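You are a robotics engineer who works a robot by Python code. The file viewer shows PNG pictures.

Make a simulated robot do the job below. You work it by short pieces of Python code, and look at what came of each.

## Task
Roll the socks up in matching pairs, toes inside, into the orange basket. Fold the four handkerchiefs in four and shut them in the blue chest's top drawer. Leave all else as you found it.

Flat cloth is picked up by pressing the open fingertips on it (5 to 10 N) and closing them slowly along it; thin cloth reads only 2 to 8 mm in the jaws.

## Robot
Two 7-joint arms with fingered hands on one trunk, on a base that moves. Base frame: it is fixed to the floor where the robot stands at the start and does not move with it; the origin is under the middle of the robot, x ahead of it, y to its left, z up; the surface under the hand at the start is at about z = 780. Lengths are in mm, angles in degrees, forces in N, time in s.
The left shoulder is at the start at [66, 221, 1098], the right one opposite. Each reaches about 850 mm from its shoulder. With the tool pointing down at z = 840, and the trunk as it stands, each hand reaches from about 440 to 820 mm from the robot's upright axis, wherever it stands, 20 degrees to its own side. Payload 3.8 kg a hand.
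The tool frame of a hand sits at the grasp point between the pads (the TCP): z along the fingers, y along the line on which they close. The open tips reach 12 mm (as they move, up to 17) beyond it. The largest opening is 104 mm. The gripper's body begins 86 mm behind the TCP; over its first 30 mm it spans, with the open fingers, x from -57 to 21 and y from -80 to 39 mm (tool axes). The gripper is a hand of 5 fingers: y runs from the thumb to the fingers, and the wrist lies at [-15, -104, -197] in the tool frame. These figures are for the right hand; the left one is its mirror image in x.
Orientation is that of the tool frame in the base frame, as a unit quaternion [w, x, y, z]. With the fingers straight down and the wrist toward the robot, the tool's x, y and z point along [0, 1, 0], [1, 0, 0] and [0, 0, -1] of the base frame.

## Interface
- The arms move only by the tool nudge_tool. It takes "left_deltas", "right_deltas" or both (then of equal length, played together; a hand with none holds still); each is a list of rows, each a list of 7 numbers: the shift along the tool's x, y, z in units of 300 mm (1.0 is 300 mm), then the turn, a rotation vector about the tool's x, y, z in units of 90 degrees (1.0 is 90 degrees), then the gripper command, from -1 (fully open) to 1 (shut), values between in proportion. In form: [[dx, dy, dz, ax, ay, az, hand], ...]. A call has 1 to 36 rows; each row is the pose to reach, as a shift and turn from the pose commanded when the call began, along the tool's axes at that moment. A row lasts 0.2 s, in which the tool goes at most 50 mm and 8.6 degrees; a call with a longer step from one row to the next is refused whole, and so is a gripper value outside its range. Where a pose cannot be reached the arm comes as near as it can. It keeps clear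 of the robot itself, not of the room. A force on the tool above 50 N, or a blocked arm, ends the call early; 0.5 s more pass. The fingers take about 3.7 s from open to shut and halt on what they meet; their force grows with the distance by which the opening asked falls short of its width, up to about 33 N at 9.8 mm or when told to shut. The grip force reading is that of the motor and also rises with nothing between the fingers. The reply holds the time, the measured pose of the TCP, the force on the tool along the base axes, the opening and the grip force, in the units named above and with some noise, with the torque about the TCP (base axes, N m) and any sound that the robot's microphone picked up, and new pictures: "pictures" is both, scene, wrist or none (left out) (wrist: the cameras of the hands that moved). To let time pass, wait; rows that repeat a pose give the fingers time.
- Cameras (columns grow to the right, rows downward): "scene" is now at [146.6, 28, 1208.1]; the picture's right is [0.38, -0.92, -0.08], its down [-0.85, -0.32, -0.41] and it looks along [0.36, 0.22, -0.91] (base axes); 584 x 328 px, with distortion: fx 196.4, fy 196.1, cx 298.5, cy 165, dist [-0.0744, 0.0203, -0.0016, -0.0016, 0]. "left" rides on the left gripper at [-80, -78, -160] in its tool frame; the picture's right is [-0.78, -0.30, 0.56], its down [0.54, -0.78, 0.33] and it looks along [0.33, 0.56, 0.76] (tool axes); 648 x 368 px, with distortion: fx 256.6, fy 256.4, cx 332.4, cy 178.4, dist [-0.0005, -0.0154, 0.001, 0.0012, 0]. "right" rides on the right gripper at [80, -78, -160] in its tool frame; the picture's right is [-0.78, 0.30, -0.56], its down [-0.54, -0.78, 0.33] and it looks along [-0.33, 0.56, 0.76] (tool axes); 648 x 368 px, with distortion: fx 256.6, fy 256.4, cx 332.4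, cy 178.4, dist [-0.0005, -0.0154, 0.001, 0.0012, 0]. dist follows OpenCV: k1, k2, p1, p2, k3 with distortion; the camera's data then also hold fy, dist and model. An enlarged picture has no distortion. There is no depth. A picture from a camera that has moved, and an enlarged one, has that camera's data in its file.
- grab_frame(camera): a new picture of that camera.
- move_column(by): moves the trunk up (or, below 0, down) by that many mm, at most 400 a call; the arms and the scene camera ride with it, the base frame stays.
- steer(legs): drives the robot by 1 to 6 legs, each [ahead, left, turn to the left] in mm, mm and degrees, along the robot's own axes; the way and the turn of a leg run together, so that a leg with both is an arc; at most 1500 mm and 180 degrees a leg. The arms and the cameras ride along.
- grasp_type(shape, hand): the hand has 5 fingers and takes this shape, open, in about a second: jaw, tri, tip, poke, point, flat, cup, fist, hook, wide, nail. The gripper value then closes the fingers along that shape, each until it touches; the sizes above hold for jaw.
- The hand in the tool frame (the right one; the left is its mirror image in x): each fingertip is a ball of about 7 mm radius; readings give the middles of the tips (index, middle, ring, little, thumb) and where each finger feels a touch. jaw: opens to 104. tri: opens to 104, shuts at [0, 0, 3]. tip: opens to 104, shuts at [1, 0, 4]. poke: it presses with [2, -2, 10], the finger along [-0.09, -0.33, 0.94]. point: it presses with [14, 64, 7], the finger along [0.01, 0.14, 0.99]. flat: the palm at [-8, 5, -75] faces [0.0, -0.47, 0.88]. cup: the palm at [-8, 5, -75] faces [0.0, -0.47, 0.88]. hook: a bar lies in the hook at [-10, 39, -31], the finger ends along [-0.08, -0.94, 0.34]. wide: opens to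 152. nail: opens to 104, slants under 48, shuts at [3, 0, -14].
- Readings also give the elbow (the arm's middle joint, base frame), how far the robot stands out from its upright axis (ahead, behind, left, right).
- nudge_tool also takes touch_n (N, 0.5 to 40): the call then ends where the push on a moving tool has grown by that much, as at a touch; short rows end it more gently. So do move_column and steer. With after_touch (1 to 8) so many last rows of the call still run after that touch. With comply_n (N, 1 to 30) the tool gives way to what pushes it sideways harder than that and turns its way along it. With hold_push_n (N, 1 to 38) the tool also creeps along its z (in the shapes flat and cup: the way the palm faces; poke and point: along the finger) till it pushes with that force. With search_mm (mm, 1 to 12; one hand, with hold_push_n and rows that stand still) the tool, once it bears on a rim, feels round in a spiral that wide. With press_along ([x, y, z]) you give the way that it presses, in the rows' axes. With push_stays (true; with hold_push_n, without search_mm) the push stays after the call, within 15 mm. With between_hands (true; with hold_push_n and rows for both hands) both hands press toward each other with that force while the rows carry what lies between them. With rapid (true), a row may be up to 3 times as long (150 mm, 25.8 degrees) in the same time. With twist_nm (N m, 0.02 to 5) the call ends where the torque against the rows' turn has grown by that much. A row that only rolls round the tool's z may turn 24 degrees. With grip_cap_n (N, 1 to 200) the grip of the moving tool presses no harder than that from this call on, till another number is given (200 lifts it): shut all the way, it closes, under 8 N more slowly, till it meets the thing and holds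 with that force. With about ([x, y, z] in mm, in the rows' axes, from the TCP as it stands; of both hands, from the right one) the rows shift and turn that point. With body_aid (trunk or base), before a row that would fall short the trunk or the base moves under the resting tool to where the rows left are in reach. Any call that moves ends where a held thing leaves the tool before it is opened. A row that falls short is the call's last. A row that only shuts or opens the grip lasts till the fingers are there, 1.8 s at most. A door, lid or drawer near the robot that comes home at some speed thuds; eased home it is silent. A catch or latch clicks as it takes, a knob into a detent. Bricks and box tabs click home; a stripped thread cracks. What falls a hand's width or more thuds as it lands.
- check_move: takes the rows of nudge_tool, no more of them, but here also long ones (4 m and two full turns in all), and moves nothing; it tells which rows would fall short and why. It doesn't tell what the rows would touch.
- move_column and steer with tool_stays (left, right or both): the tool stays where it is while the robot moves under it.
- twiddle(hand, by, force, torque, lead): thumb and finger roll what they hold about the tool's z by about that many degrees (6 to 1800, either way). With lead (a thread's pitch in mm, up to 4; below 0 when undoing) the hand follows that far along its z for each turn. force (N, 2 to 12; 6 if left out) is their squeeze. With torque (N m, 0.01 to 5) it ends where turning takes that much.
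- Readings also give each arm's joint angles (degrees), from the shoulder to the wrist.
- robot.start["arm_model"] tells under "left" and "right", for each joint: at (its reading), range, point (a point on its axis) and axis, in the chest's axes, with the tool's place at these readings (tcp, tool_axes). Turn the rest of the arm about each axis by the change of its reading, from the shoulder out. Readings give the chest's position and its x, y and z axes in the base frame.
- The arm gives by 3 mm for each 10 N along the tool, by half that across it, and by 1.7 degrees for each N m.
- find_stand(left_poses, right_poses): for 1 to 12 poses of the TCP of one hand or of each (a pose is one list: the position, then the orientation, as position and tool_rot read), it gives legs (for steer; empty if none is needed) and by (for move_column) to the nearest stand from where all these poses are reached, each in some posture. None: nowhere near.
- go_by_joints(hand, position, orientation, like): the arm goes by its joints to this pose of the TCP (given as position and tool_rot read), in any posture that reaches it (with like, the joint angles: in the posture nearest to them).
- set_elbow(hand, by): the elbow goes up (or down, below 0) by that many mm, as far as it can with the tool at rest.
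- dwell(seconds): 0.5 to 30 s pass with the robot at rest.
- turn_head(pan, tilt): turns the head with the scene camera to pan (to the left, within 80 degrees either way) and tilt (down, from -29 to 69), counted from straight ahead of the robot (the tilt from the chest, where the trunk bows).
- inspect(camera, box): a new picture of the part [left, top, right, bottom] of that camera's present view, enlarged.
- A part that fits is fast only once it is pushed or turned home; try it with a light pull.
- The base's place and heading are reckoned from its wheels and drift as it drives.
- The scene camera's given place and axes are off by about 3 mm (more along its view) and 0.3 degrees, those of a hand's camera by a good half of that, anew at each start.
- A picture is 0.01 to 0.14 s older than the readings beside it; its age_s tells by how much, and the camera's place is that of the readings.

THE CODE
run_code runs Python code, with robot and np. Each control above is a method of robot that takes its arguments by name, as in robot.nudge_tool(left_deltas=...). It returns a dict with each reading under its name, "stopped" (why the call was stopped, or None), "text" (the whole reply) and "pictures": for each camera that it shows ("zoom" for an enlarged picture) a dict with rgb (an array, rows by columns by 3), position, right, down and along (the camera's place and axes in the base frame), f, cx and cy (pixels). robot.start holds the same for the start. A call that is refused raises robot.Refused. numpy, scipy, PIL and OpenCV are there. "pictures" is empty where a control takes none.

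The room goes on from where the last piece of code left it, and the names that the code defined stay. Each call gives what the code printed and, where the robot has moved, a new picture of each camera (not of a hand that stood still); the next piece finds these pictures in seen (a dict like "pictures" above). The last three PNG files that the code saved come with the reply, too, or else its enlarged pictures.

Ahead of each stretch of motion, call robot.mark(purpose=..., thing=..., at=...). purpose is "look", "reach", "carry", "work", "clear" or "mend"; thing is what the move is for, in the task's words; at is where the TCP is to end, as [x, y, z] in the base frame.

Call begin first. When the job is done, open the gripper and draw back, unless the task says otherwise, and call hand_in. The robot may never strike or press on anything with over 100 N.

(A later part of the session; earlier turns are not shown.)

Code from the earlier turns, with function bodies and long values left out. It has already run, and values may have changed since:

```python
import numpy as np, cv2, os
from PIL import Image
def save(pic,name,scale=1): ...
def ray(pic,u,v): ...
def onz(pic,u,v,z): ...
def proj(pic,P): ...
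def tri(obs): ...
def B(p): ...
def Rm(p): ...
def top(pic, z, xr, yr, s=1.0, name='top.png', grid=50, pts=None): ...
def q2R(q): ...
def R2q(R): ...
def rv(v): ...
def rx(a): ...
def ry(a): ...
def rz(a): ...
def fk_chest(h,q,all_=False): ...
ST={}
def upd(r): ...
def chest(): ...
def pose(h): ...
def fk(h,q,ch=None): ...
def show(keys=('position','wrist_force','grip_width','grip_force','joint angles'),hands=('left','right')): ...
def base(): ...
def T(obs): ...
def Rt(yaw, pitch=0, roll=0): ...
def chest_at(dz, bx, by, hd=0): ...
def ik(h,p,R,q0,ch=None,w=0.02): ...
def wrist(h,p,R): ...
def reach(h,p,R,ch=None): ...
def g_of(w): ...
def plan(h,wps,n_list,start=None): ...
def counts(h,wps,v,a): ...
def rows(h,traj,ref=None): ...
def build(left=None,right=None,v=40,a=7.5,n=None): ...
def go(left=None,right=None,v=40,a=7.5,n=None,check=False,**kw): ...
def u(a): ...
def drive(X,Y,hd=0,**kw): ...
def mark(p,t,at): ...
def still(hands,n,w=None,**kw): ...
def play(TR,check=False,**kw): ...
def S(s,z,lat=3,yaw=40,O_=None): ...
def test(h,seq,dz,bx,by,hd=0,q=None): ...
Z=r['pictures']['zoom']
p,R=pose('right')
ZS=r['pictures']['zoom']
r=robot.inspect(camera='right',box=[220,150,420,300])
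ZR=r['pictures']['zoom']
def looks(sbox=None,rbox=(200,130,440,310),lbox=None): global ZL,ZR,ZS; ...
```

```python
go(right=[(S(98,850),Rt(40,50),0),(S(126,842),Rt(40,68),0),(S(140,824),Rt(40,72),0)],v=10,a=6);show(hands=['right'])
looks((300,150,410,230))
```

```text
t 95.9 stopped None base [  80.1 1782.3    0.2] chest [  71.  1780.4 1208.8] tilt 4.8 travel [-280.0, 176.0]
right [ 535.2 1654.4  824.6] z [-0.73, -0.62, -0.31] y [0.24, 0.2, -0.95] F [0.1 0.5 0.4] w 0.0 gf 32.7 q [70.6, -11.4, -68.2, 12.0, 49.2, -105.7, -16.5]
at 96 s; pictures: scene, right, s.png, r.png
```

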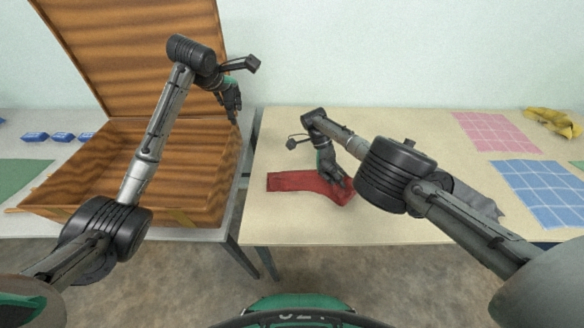

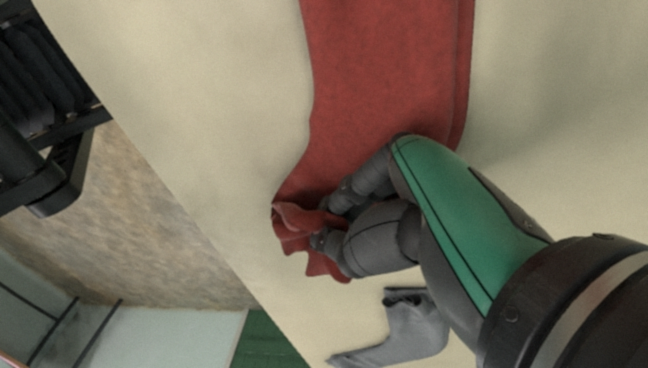

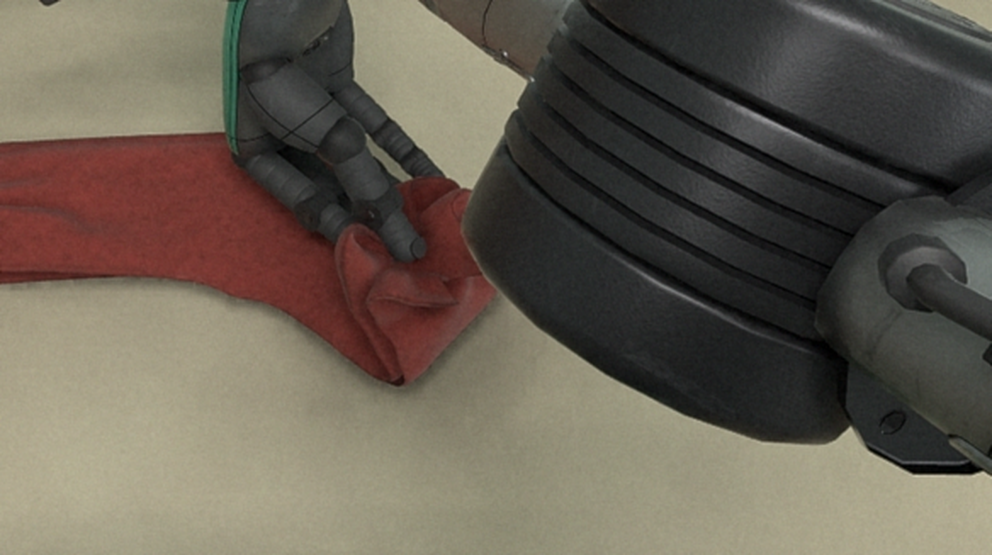

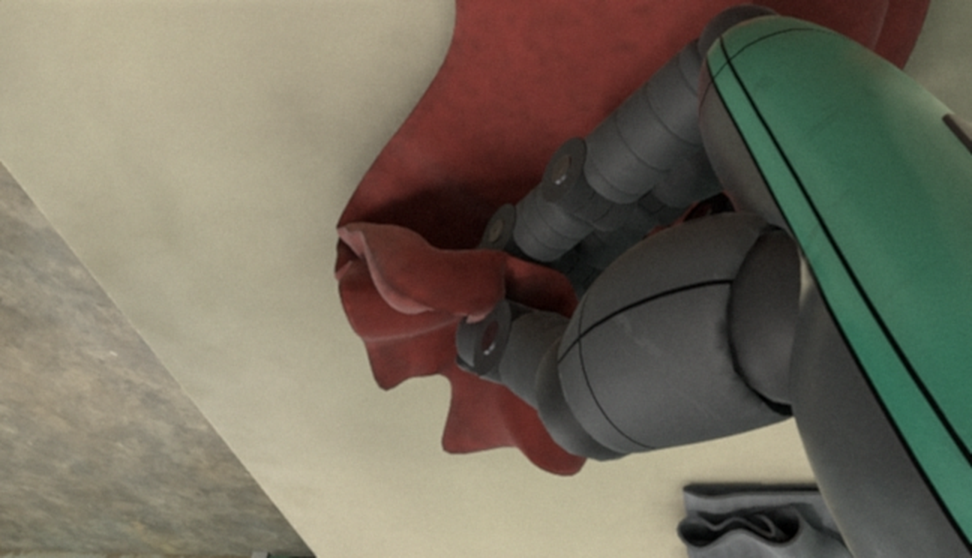

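```python
go(right=[(S(142,827),Rt(40,68),20),(S(170,824),Rt(40,55),24),(S(195,835),Rt(40,42),30),(S(175,890),Rt(40,10),60)],n=[5,4,3,5]);show(hands=['right'])
looks((300,150,410,230),rbox=(200,150,480,368))
```

```text
t 102.2 stopped None base [  80.1 1782.3    0.2] chest [  70.9 1781.  1209.6] tilt 4.7 travel [-280.0, 176.0]
right [ 565.7 1680.2  889.1] z [-0.13, -0.11, -0.98] y [0.75, 0.63, -0.17] F [ 0.1  0.4 -0.1] w 57.6 gf 0.0 q [55.5, 42.2, -59.7, 103.7, 57.5, -71.2, 12.6]
at 102 s; pictures: scene, right, s.png, r.png
```

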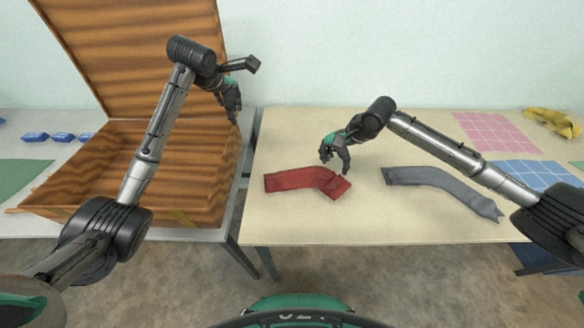

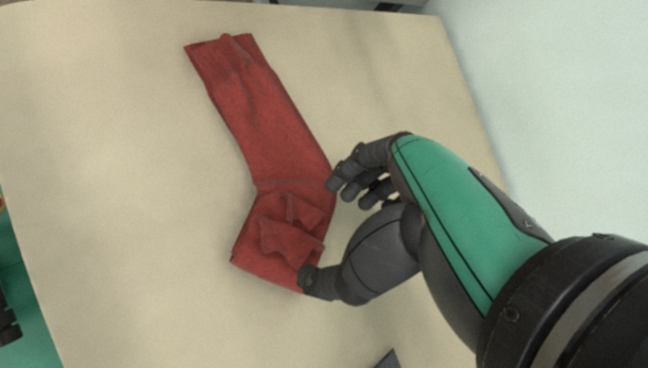

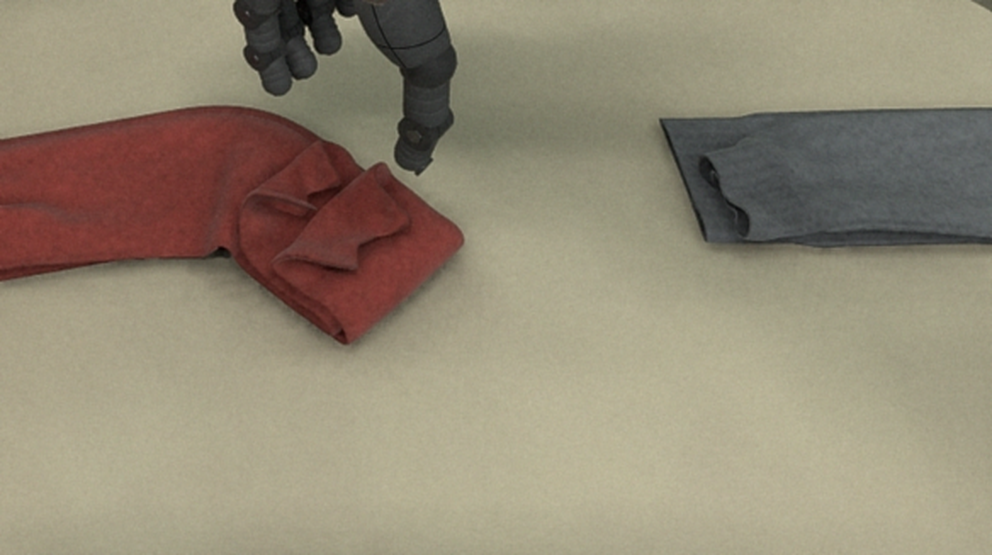

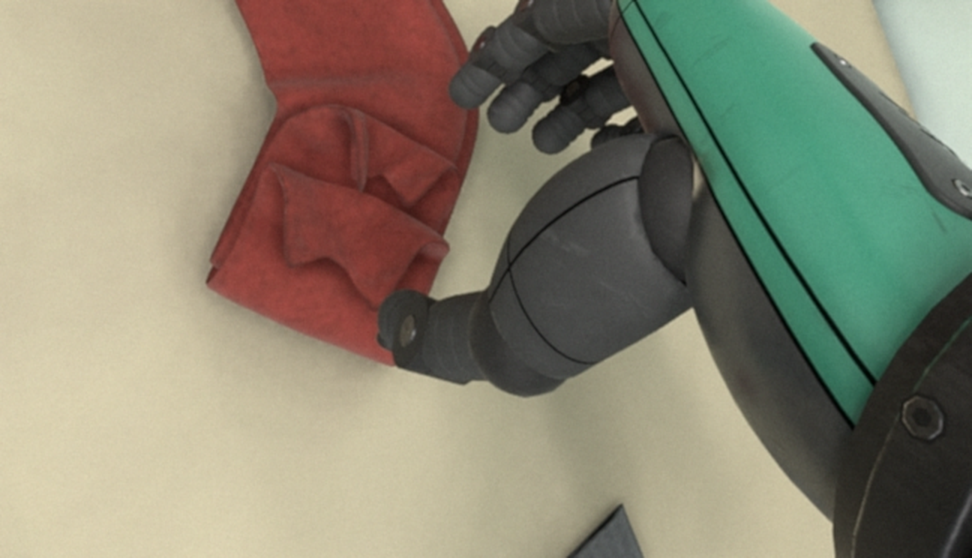

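```python
import time
ks=992/ZS['rgb'].shape[1];kr=1.5
def TT(s,r): return T([(ZS,s[0]/ks,s[1]/ks),(ZR,r[0]/kr,r[1]/kr)])
print('fold near corner',TT((347,343),(207,282)))
print('lower toe crease near',TT((274,262),(272,166)),'far',TT((384,163),(448,250)))
print('horn',TT((358,267),(288,262)),'upper crease',TT((322,141),(457,167)))
a=top(ZS,797,(450,700),(1560,1820),2.2,None,50);b=top(ZR,797,(450,700),(1560,1820),2.2,None,50)
Image.fromarray(np.hstack([a,b])).save('a.png')
```

```text
fold near corner (array([ 507. , 1669.6,  791.5]), [2.9, 2.9])
lower toe crease near (array([ 538.3, 1702.7,  813.3]), [2.3, 2.3]) far (array([ 593.8, 1644. ,  816.2]), [2.5, 2.5])
horn (array([ 530.6, 1666.9,  820.1]), [4.0, 4.0]) upper crease (array([ 612.4, 1672.9,  812.1]), [3.1, 3.1])
at 102 s; pictures: a.png
```

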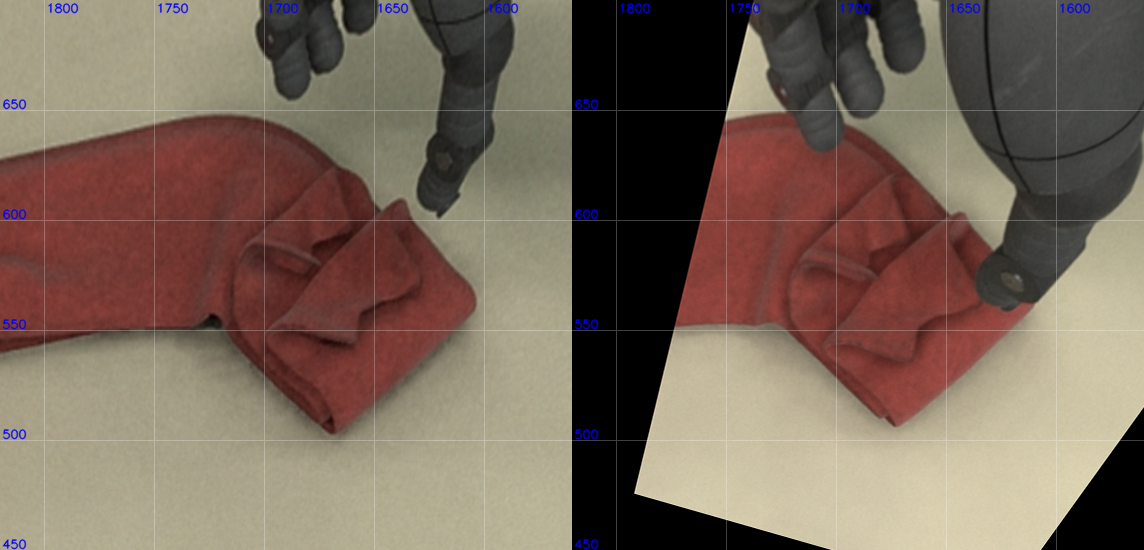

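```python
def byF(Fc,yaw,pitch,w,lat=3):
    # TCP pose from the centre of the finger balls
    R=Rt(yaw,pitch);return (np.array(Fc,float)-R@np.array([0,w/2+7.3,4.2])+u(yaw+90)*lat,R,w)
def byT(Tc,yaw,pitch,w,lat=3):
    R=Rt(yaw,pitch);return (np.array(Tc,float)-R@np.array([0,-w/2-7.5,3.0])+u(yaw+90)*lat,R,w)
def tips(h='right'):
    p,R=pose(h);return p+np.array(ST[h+'_fingertips'])@R.T
E=np.array([534,1637,0.]);ya=42
def Q(s,z): return E+u(ya)*s+[0,0,z]
mark('reach','fold of the red socks',Q(14,800))
go(right=[byF(Q(42,845),ya,-13,46),byF(Q(42,815),ya,-13,44)],v=20,a=6)
r=go(right=[byF(Q(42,798),ya,-13,44)],v=4,touch_n=4);show(hands=['right']);print(tips())
looks((300,150,410,230))
```

```text
>> ['right_touch: [-, -, -, -, [3.3, -34.2, 12.6]]', "stopped in row 5 (right hand): the force on the tool changed by as much as was asked; the commanded pose now lies on the row's line, as far along as the tool got"]
t 105.4 stopped stopped in row 5 (right hand): the force on the tool changed by as much as was asked; the commanded pose now lies on the row's line, as far along as the tool got base [  80.2 1782.3    0.2] chest [  70.4 1780.8 1209.6] tilt 4.7 travel [-281.0, 175.0]
right [ 542.  1646.6  802.4] z [0.16, 0.15, -0.98] y [0.73, 0.65, 0.22] F [-0.2  0.5  1. ] w 45.0 gf 0.1 q [32.4, 57.6, -57.7, 109.1, 47.8, -28.4, 8.3]
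[[ 559.3 1670.4  805.7]
 [ 570.7 1657.5  806. ]
 [ 581.9 1646.7  809.2]
 [ 591.5 1632.6  821.3]
 [ 521.  1626.7  793. ]]
at 105 s; pictures: scene, right, s.png, r.png
```

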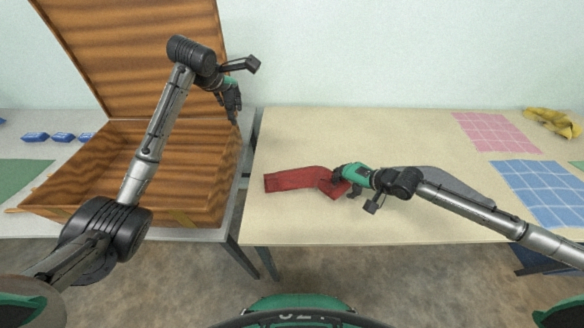

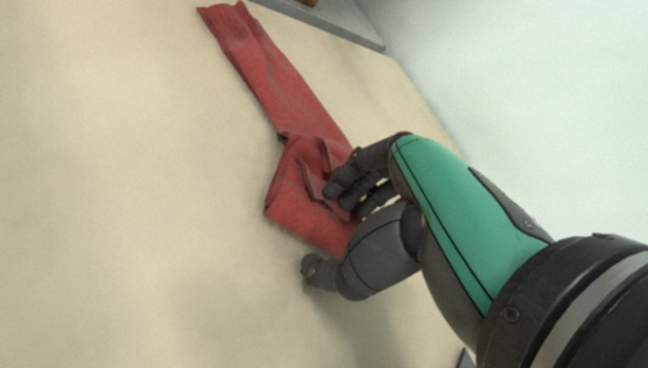

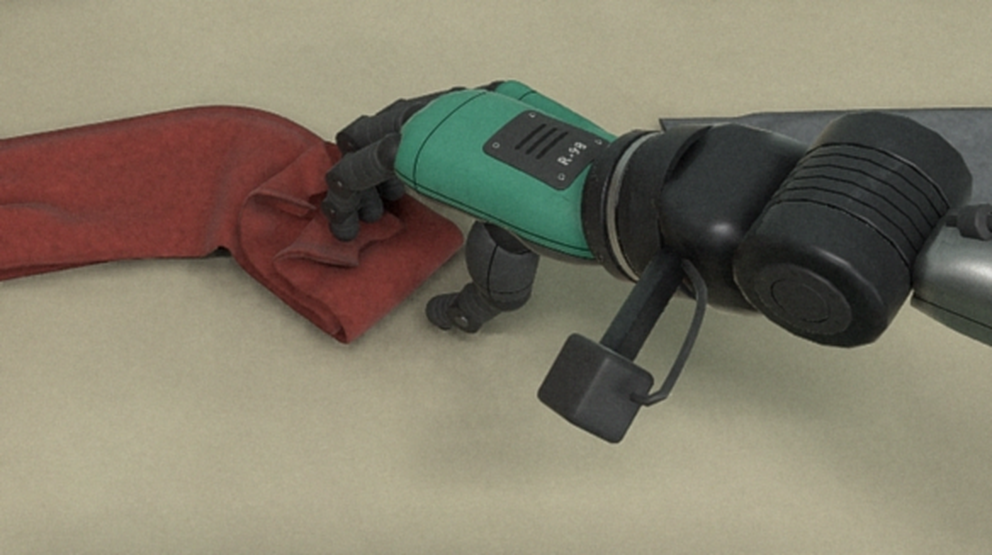

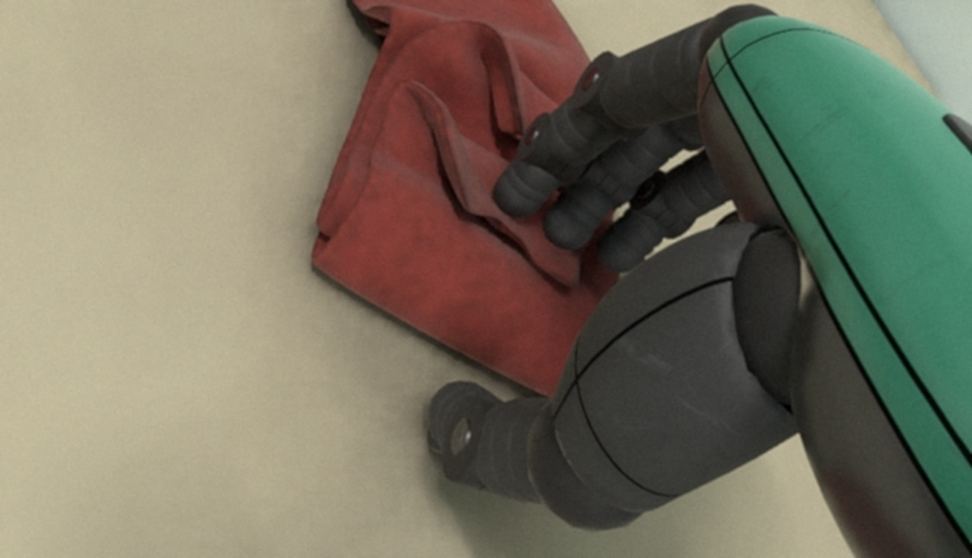

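```python
go(right=[byF(Q(42,802.5),ya,-10,27),byF(Q(42,802.5),ya,4,17)],n=[5,5]);show(hands=['right']);print(tips())
looks((300,150,410,230))
```

```text
t 107.9 stopped None base [  80.2 1782.3    0.2] chest [  70.7 1780.9 1209.6] tilt 4.7 travel [-281.0, 175.0]
right [ 551.5 1657.8  807.8] z [-0.04, -0.05, -1.0] y [0.74, 0.67, -0.07] F [-0.3  0.4  0.9] w 8.7 gf 1.4 q [43.7, 47.9, -60.4, 103.9, 51.8, -53.5, 7.7]
[[ 554.2 1667.7  803.1]
 [ 566.3 1655.6  803.6]
 [ 573.1 1641.   807.7]
 [ 585.8 1631.9  819.4]
 [ 543.5 1650.   806.5]]
at 108 s; pictures: scene, right, s.png, r.png
```

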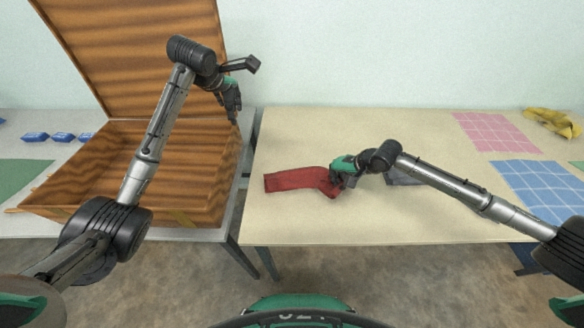

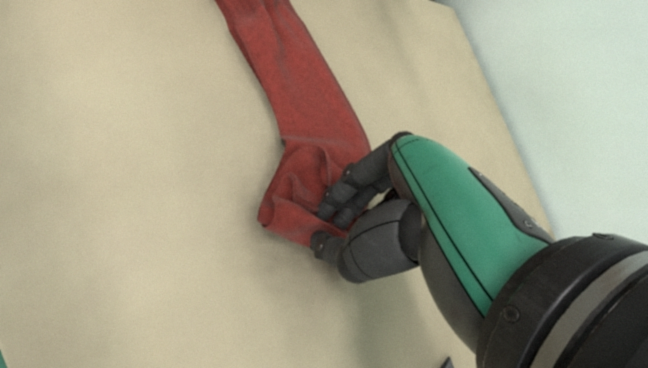

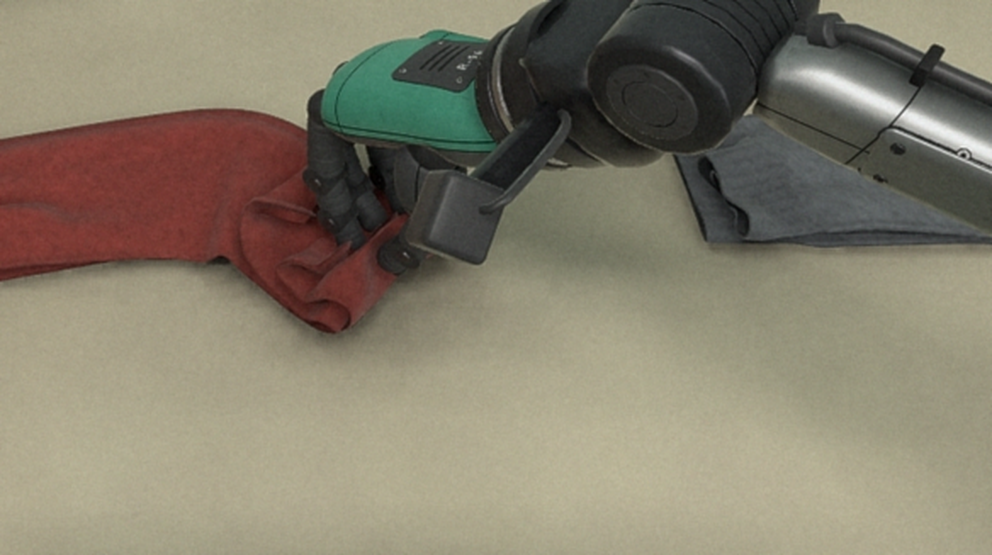

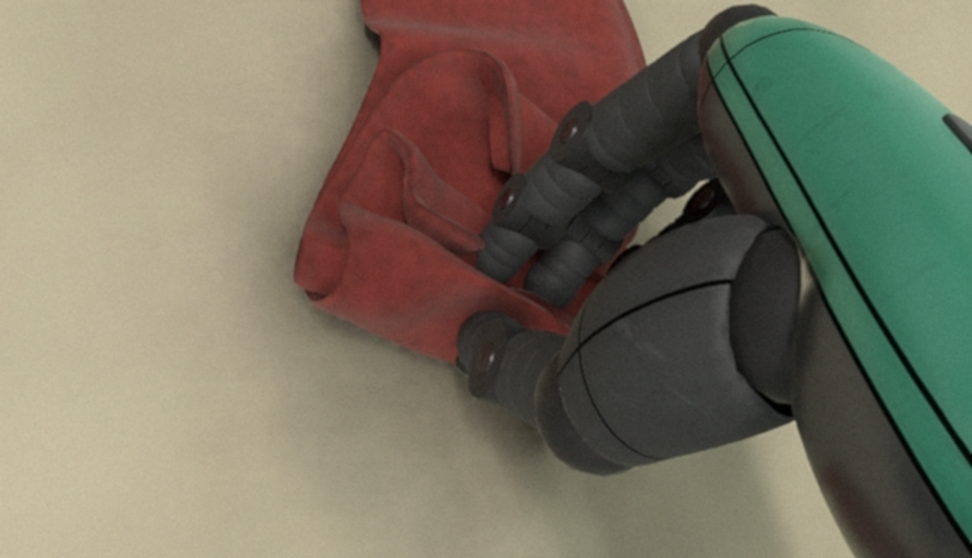

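```python
looks((320,175,360,205),rbox=(245,190,345,270))
```

```text
at 108 s; pictures: s.png, r.png
```

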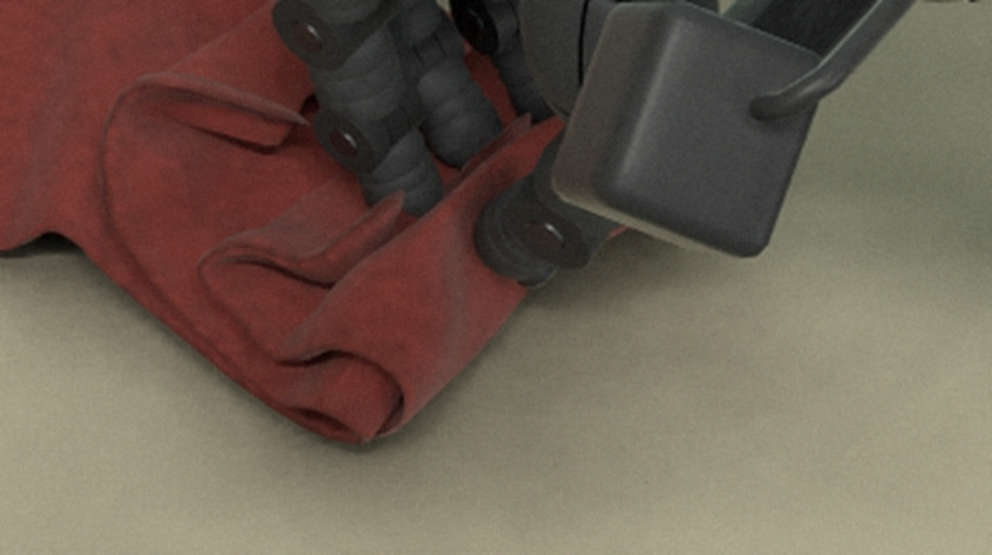

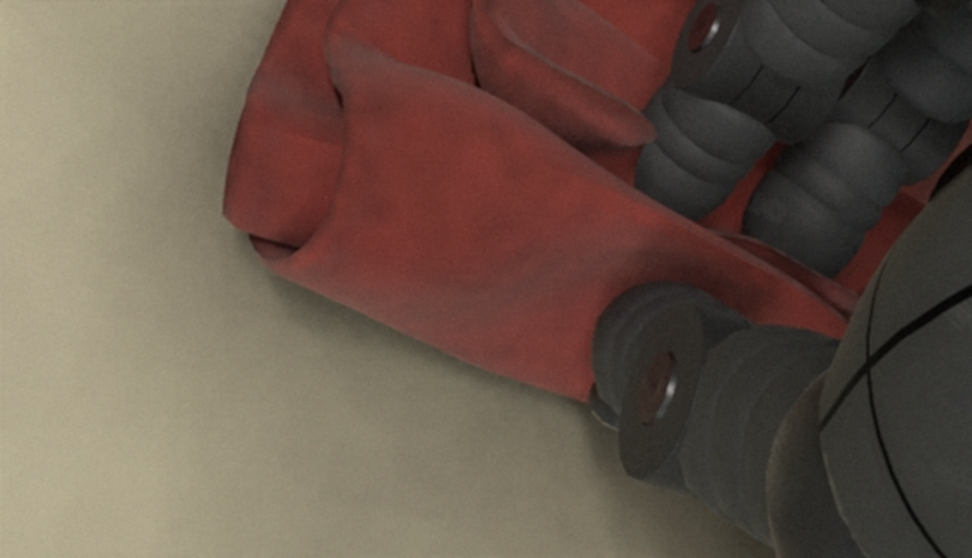

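```python
p,R=pose('right')
go(right=[(np.array([p[0],p[1],801.5]),Rt(ya,-8),14)],n=[4]);print(tips()[[0,4]],ST['right_wrist_force'])
go(right=[(None,None,0)],n=[4],hold_push_n=4);show(hands=['right']);print(tips()[[0,4]])
mark('work','red socks',Q(95,830))
go(right=[(Q(30,820)+u(ya+90)*3,Rt(ya,10),0),(Q(42,842)+u(ya+90)*3,Rt(ya,32),0)],v=10,a=6);show(hands=['right'])
looks((305,160,375,215),rbox=(220,150,400,290))
```

```text
[[ 557.8 1671.7  800.9]
 [ 544.1 1651.2  799.1]] [-0.1, 0.5, 2.7]
t 110.8 stopped None base [  80.2 1782.3    0.2] chest [  70.2 1781.  1209.7] tilt 4.7 travel [-281.0, 175.0]
right [ 551.8 1658.5  802.6] z [0.11, 0.1, -0.99] y [0.74, 0.66, 0.15] F [0.1 0.1 4.3] w 6.8 gf 33.1 q [36.1, 53.0, -58.1, 106.6, 49.1, -36.4, 7.3]
[[ 559.1 1669.9  800.8]
 [ 548.  1655.1  801.7]]
t 112.7 stopped None base [  80.2 1782.3    0.2] chest [  71.1 1781.5 1209.3] tilt 4.7 travel [-281.0, 175.0]
right [ 563.  1667.6  840. ] z [-0.4, -0.36, -0.84] y [0.63, 0.57, -0.54] F [ 0.4  0.7 -0.1] w 2.3 gf 33.3 q [61.0, 28.0, -65.6, 81.7, 59.8, -87.3, 4.7]
at 113 s; pictures: scene, right, s.png, r.png
```

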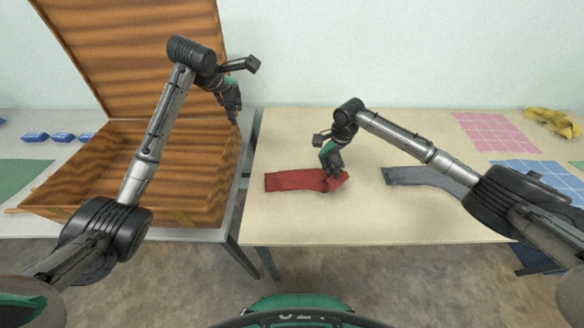

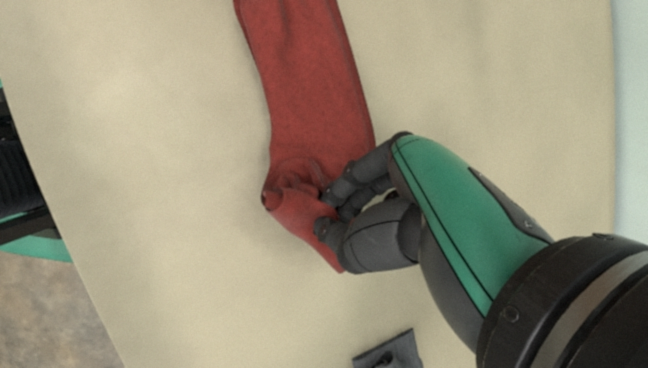

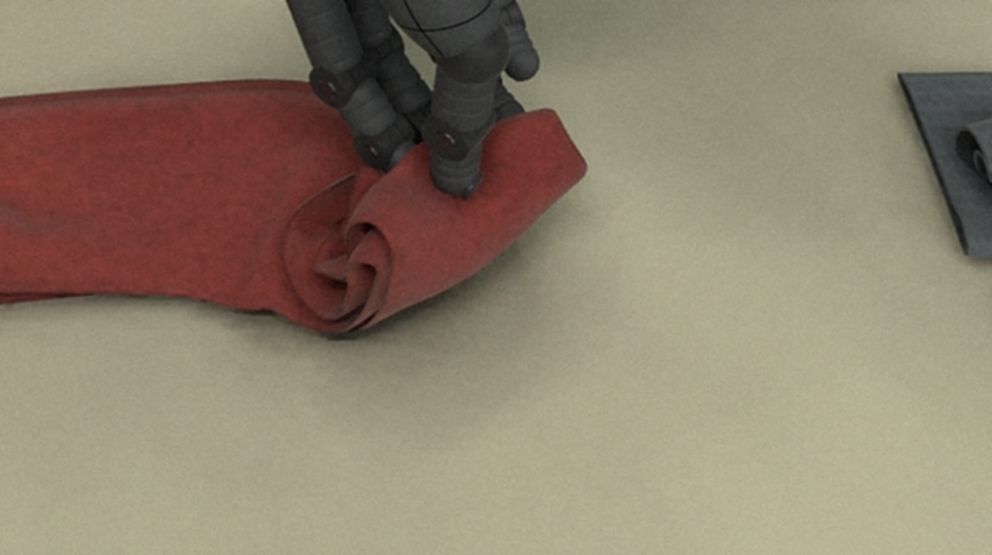

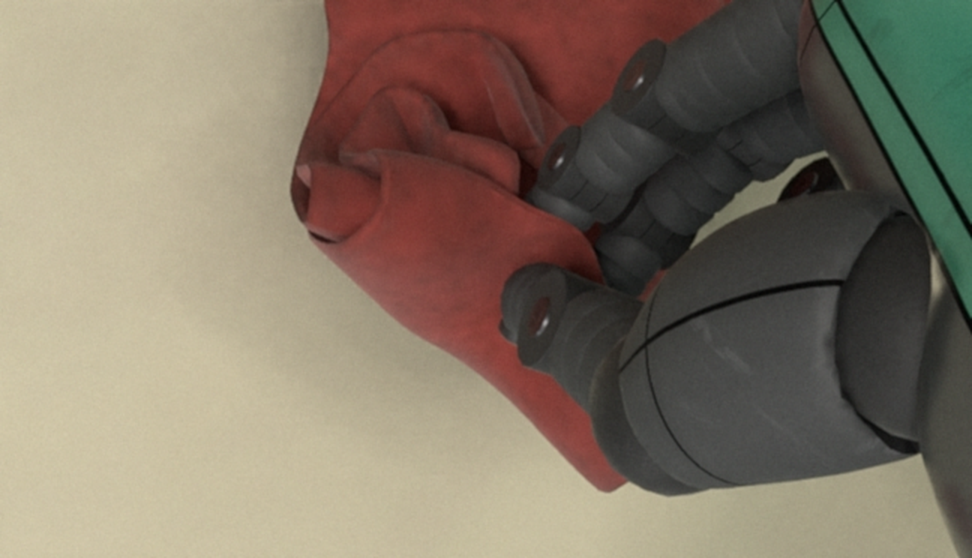

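```python
r=upd(robot.move_column(by=-45,tool_stays='both'));print(r['stopped'])
W=[([580,1690,848],Rt(52,48),0),([596,1718,840],Rt(62,58),0),([600,1727,827],Rt(64,60),0)]
r=go(right=W,v=10,a=6,check=True)
if 'every row' in r['text']:
    go(right=W,v=10,a=6)
show(hands=['right'])
looks((290,145,370,205),rbox=(220,150,400,290))
```

```text
None
10 rows: ['every row is in reach']
t 117.3 stopped None base [  80.2 1782.3    0.2] chest [  84.1 1781.3 1162.7] tilt 7.4 travel [-236.0, 220.0]
right [ 599.9 1727.3  826.3] z [-0.38, -0.78, -0.5] y [0.21, 0.45, -0.87] F [ 0.4  0.7 -0.3] w 1.8 gf 32.6 q [81.4, -16.2, -82.6, 17.9, 62.8, -99.3, -29.3]
at 118 s; pictures: scene, right, s.png, r.png
```

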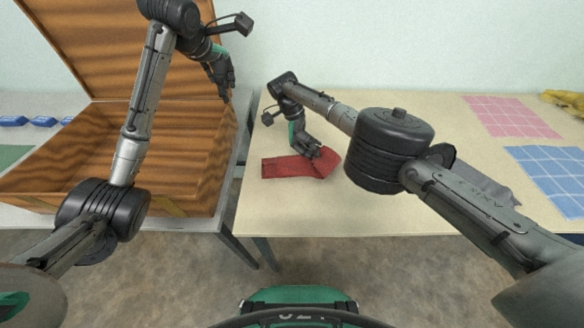

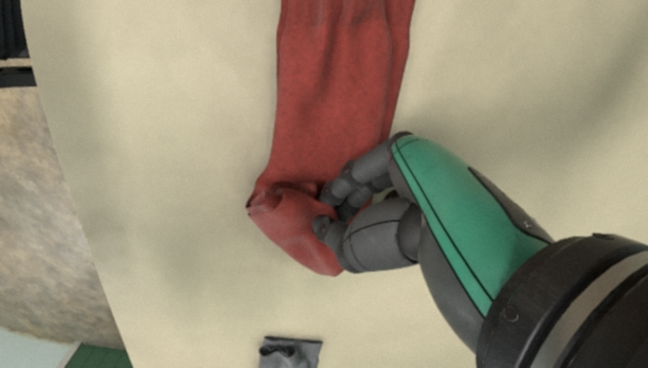

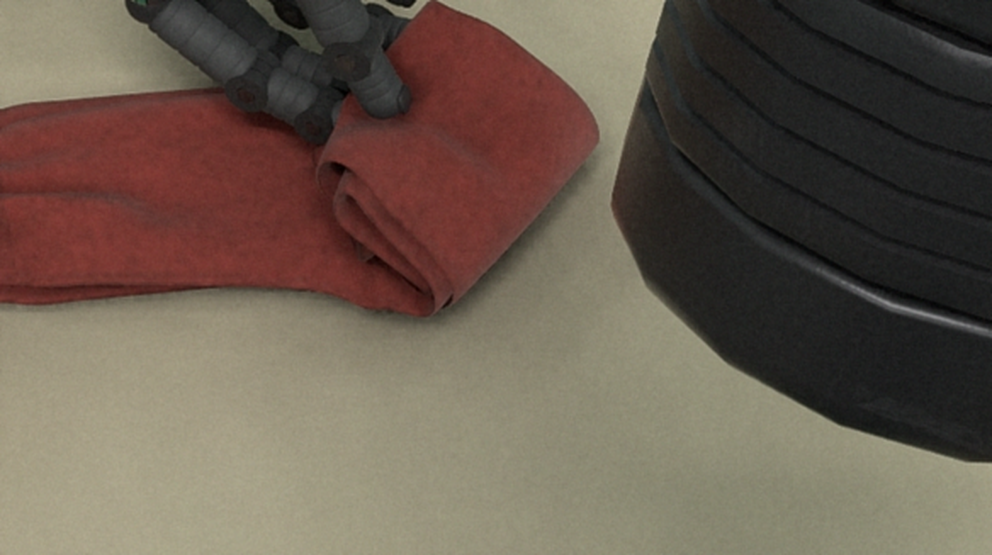

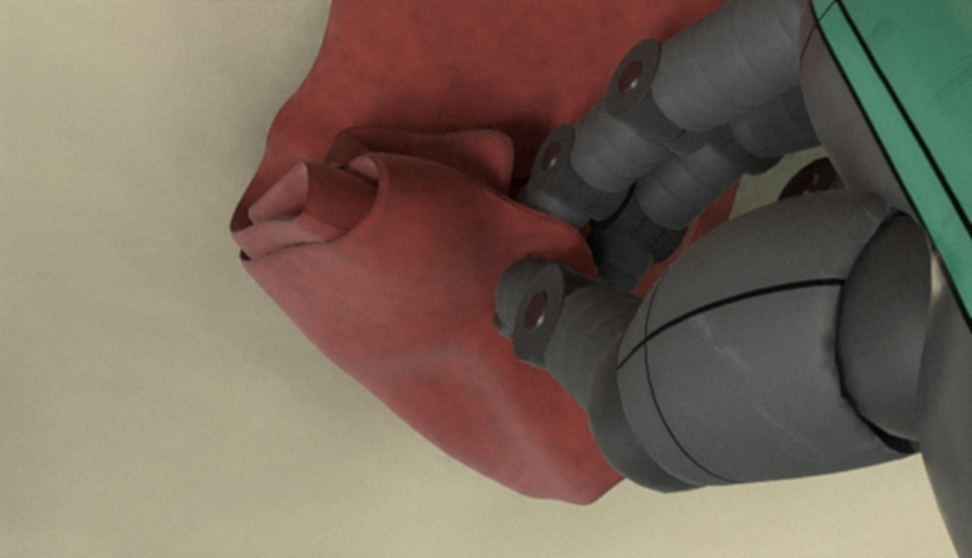

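```python
P=np.array([600,1727,0.])
go(right=[(P+u(64)*2+[0,0,826],Rt(64,57),22),(P+u(64)*28+[0,0,828],Rt(64,45),26),(P+u(64)*42+[0,0,850],Rt(62,32),36),(P+u(64)*5+[0,0,895],Rt(58,5),62)],n=[4,3,3,5]);show(hands=['right'])
looks((240,125,360,215),rbox=(160,130,440,368))
```

```text
t 121.3 stopped None base [  80.1 1782.3    0.2] chest [  83.6 1780.7 1164.4] tilt 7.3 travel [-236.0, 220.0]
right [ 602.2 1731.   895.2] z [-0.04, -0.07, -1.0] y [0.53, 0.84, -0.08] F [0.1 0.3 0.2] w 60.3 gf 0.1 q [71.4, 37.5, -66.9, 96.8, 72.6, -66.3, -4.6]
at 121 s; pictures: scene, right, s.png, r.png
```

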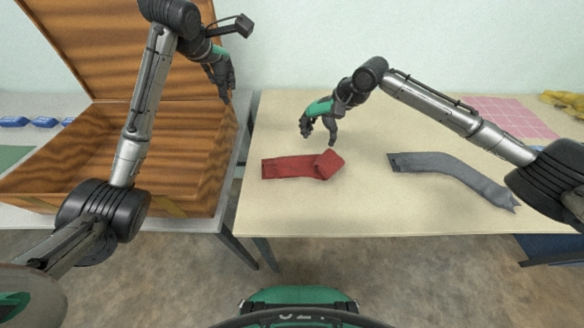

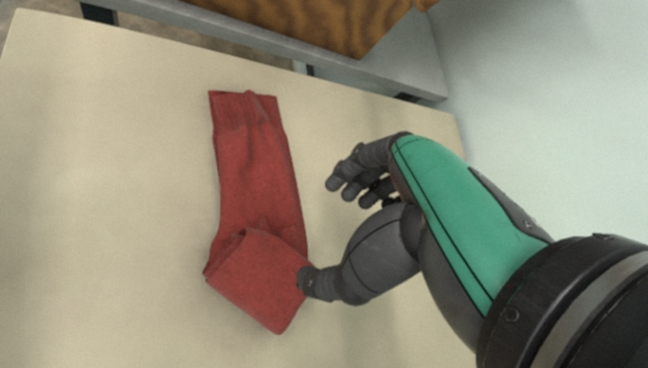

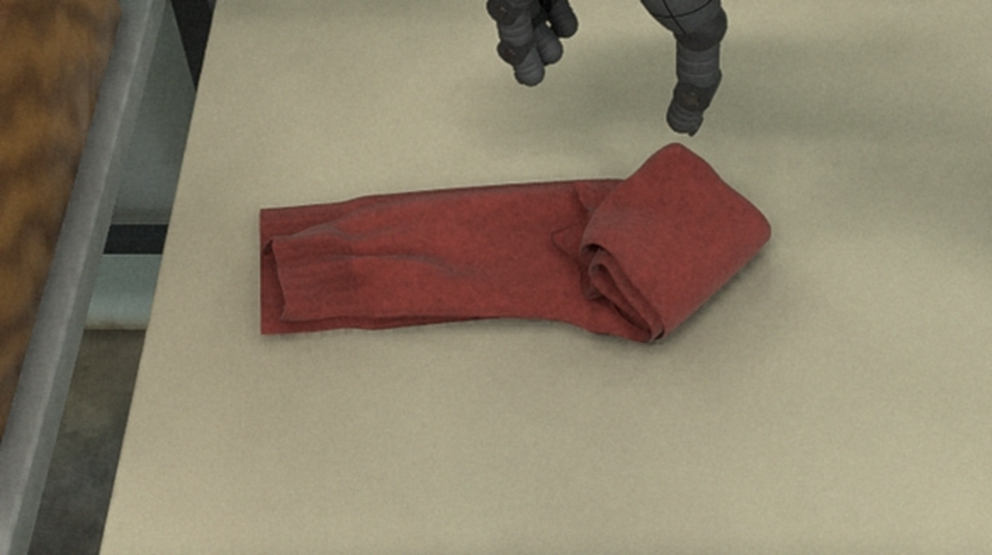

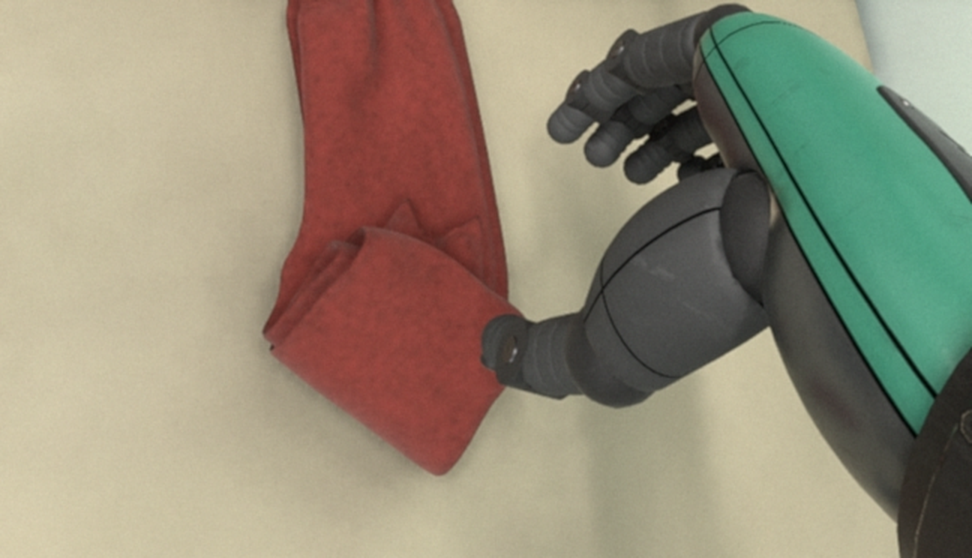

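```python
ks=992/ZS['rgb'].shape[1]
print('fold near',TT((657,340),(268,340)),'fold far',TT((770,232),(440,474)),'lead near',TT((583,243),(362,229)))
print('horn',TT((553,237),(404,201)))
a=top(ZS,800,(480,700),(1600,1950),2.0,None,50);b=top(ZR,800,(480,700),(1600,1950),2.0,None,50)
Image.fromarray(np.vstack([a,b])).save('a.png')
```

```text
fold near (array([ 531.8, 1700.2,  796.5]), [2.6, 2.6]) fold far (array([ 596.4, 1636.2,  798.4]), [2.7, 2.7]) lead near (array([ 556.9, 1736.7,  841.6]), [1.5, 1.5])
horn (array([ 581.3, 1749. ,  815.5]), [1.8, 1.8])
at 121 s; pictures: a.png
```

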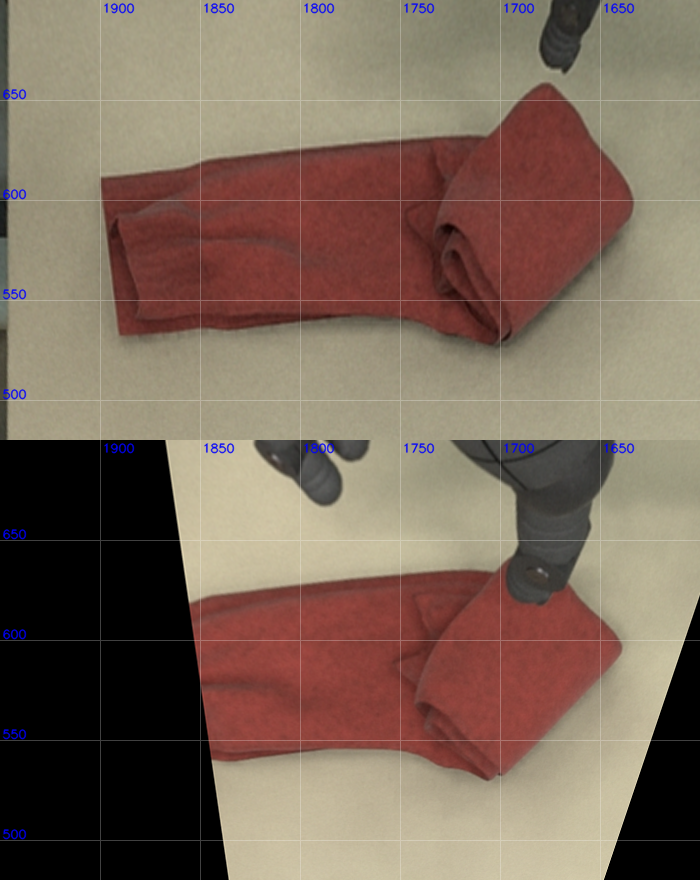

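```python
E=np.array([564,1668,0.]);ya=46
mark('reach','roll of red socks',Q(16,805))
go(right=[byF(Q(48,860),ya,-20,52),byF(Q(48,818),ya,-20,51)],v=20,a=6)
r=go(right=[byF(Q(48,810),ya,-16,50)],v=3,touch_n=4);show(hands=['right']);print(tips()[[0,4]])
go(right=[byF(Q(48,807),ya,-15,33),byF(Q(48,806),ya,-8,21)],n=[5,4]);show(hands=['right']);print(tips()[[0,4]])
looks((300,140,370,195),rbox=(220,150,400,290))
```

```text
t 124.9 stopped None base [  80.2 1782.3    0.2] chest [  83.8 1780.9 1164.5] tilt 7.3 travel [-236.0, 220.0]
right [ 572.7 1681.4  805.3] z [0.19, 0.2, -0.96] y [0.67, 0.69, 0.28] F [0.1 0.3 0.7] w 50.3 gf 0.1 q [46.0, 56.7, -63.6, 110.8, 53.0, -29.3, 7.5]
[[ 590.2 1708.2  810.3]
 [ 551.2 1659.2  793.5]]
t 127.8 stopped None base [  80.2 1782.3    0.2] chest [  83.5 1780.7 1164.5] tilt 7.3 travel [-236.0, 220.0]
right [ 582.3 1691.6  807.4] z [0.1, 0.1, -0.99] y [0.69, 0.71, 0.14] F [-0.4 -0.2  1.4] w 13.3 gf 0.4 q [51.8, 50.7, -64.7, 107.2, 55.3, -42.0, 7.4]
[[ 587.7 1705.2  804.2]
 [ 573.1 1682.1  802.7]]
at 128 s; pictures: scene, right, s.png, r.png
```

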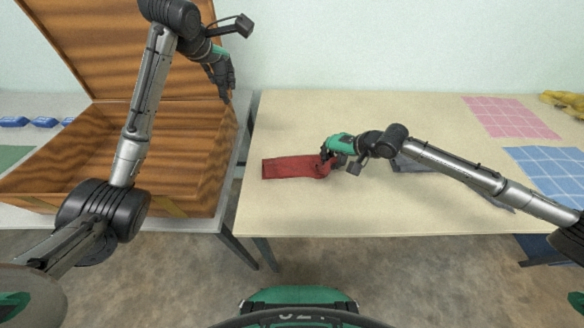

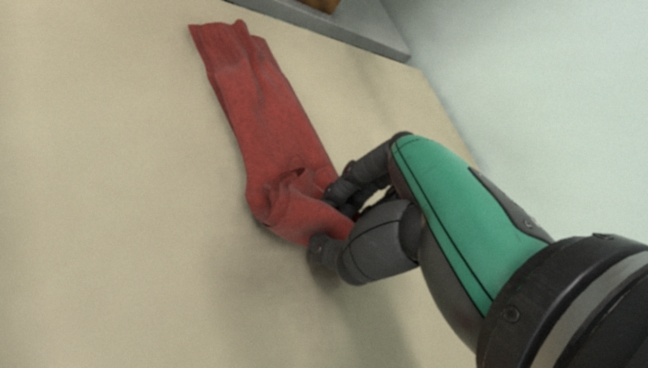

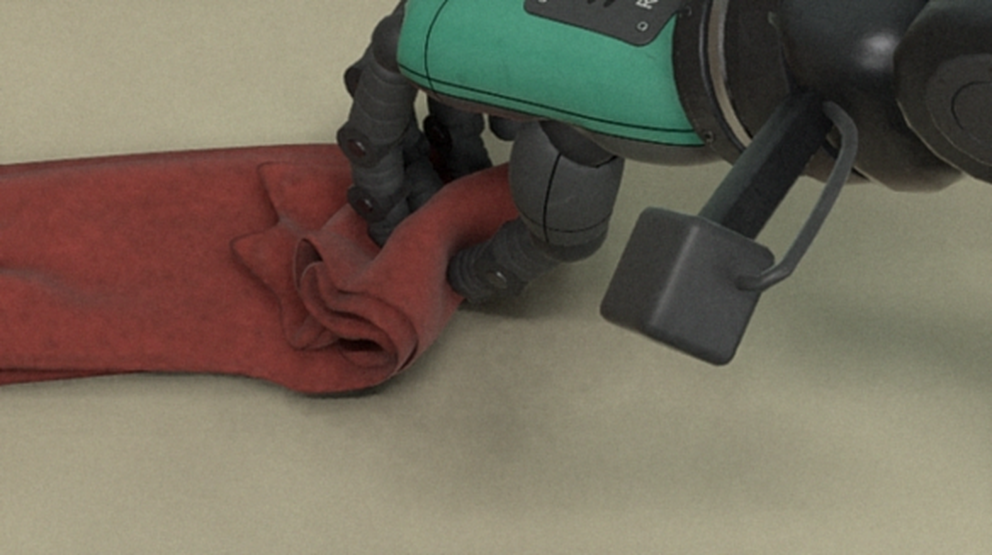

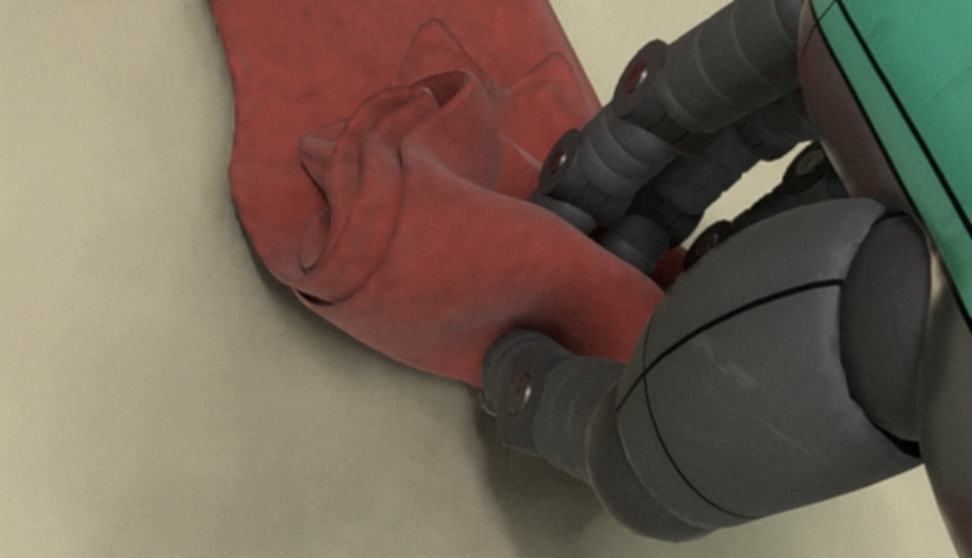

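```python
p,R=pose('right')
go(right=[(np.array([p[0],p[1],803.5]),Rt(ya,-12),16)],n=[2])
go(right=[(None,None,0)],n=[4],hold_push_n=4);show(hands=['right']);print(tips()[[0,4]])
mark('work','red socks',[590,1733,832])
W=[([583,1680,812],Rt(ya,-8),0),([584,1637,815],Rt(ya+2,0),0),([590,1655,848],Rt(58,22),0),([594,1690,860],Rt(74,42),0),([591,1722,850],Rt(86,56),0),([590,1732,836],Rt(88,60),0)]
r=go(right=W,v=12,a=6,check=True)
go(right=W[:3],v=12,a=6);show(hands=['right'])
looks((270,135,380,205),rbox=(200,130,420,300))
```

```text
t 130.5 stopped None base [  80.2 1782.3    0.2] chest [  83.5 1780.8 1164.4] tilt 7.3 travel [-236.0, 220.0]
right [ 582.7 1692.2  805.8] z [0.15, 0.15, -0.98] y [0.68, 0.7, 0.22] F [0.8 1.1 4.1] w 0.0 gf 33.3 q [49.1, 52.5, -64.0, 108.1, 53.7, -35.7, 7.3]
[[ 583.7 1703.9  802.7]
 [ 575.  1684.9  799.5]]
22 rows: ['every row is in reach']
t 133.1 stopped None base [  80.2 1782.3    0.2] chest [  84.1 1781.3 1164.4] tilt 7.3 travel [-236.0, 220.0]
right [ 589.6 1655.1  845.1] z [-0.21, -0.32, -0.92] y [0.49, 0.78, -0.38] F [ 0.1  0.4 -0.5] w 0.0 gf 32.5 q [71.0, 37.3, -69.4, 89.4, 72.2, -79.3, -10.4]
at 133 s; pictures: scene, right, s.png, r.png
```

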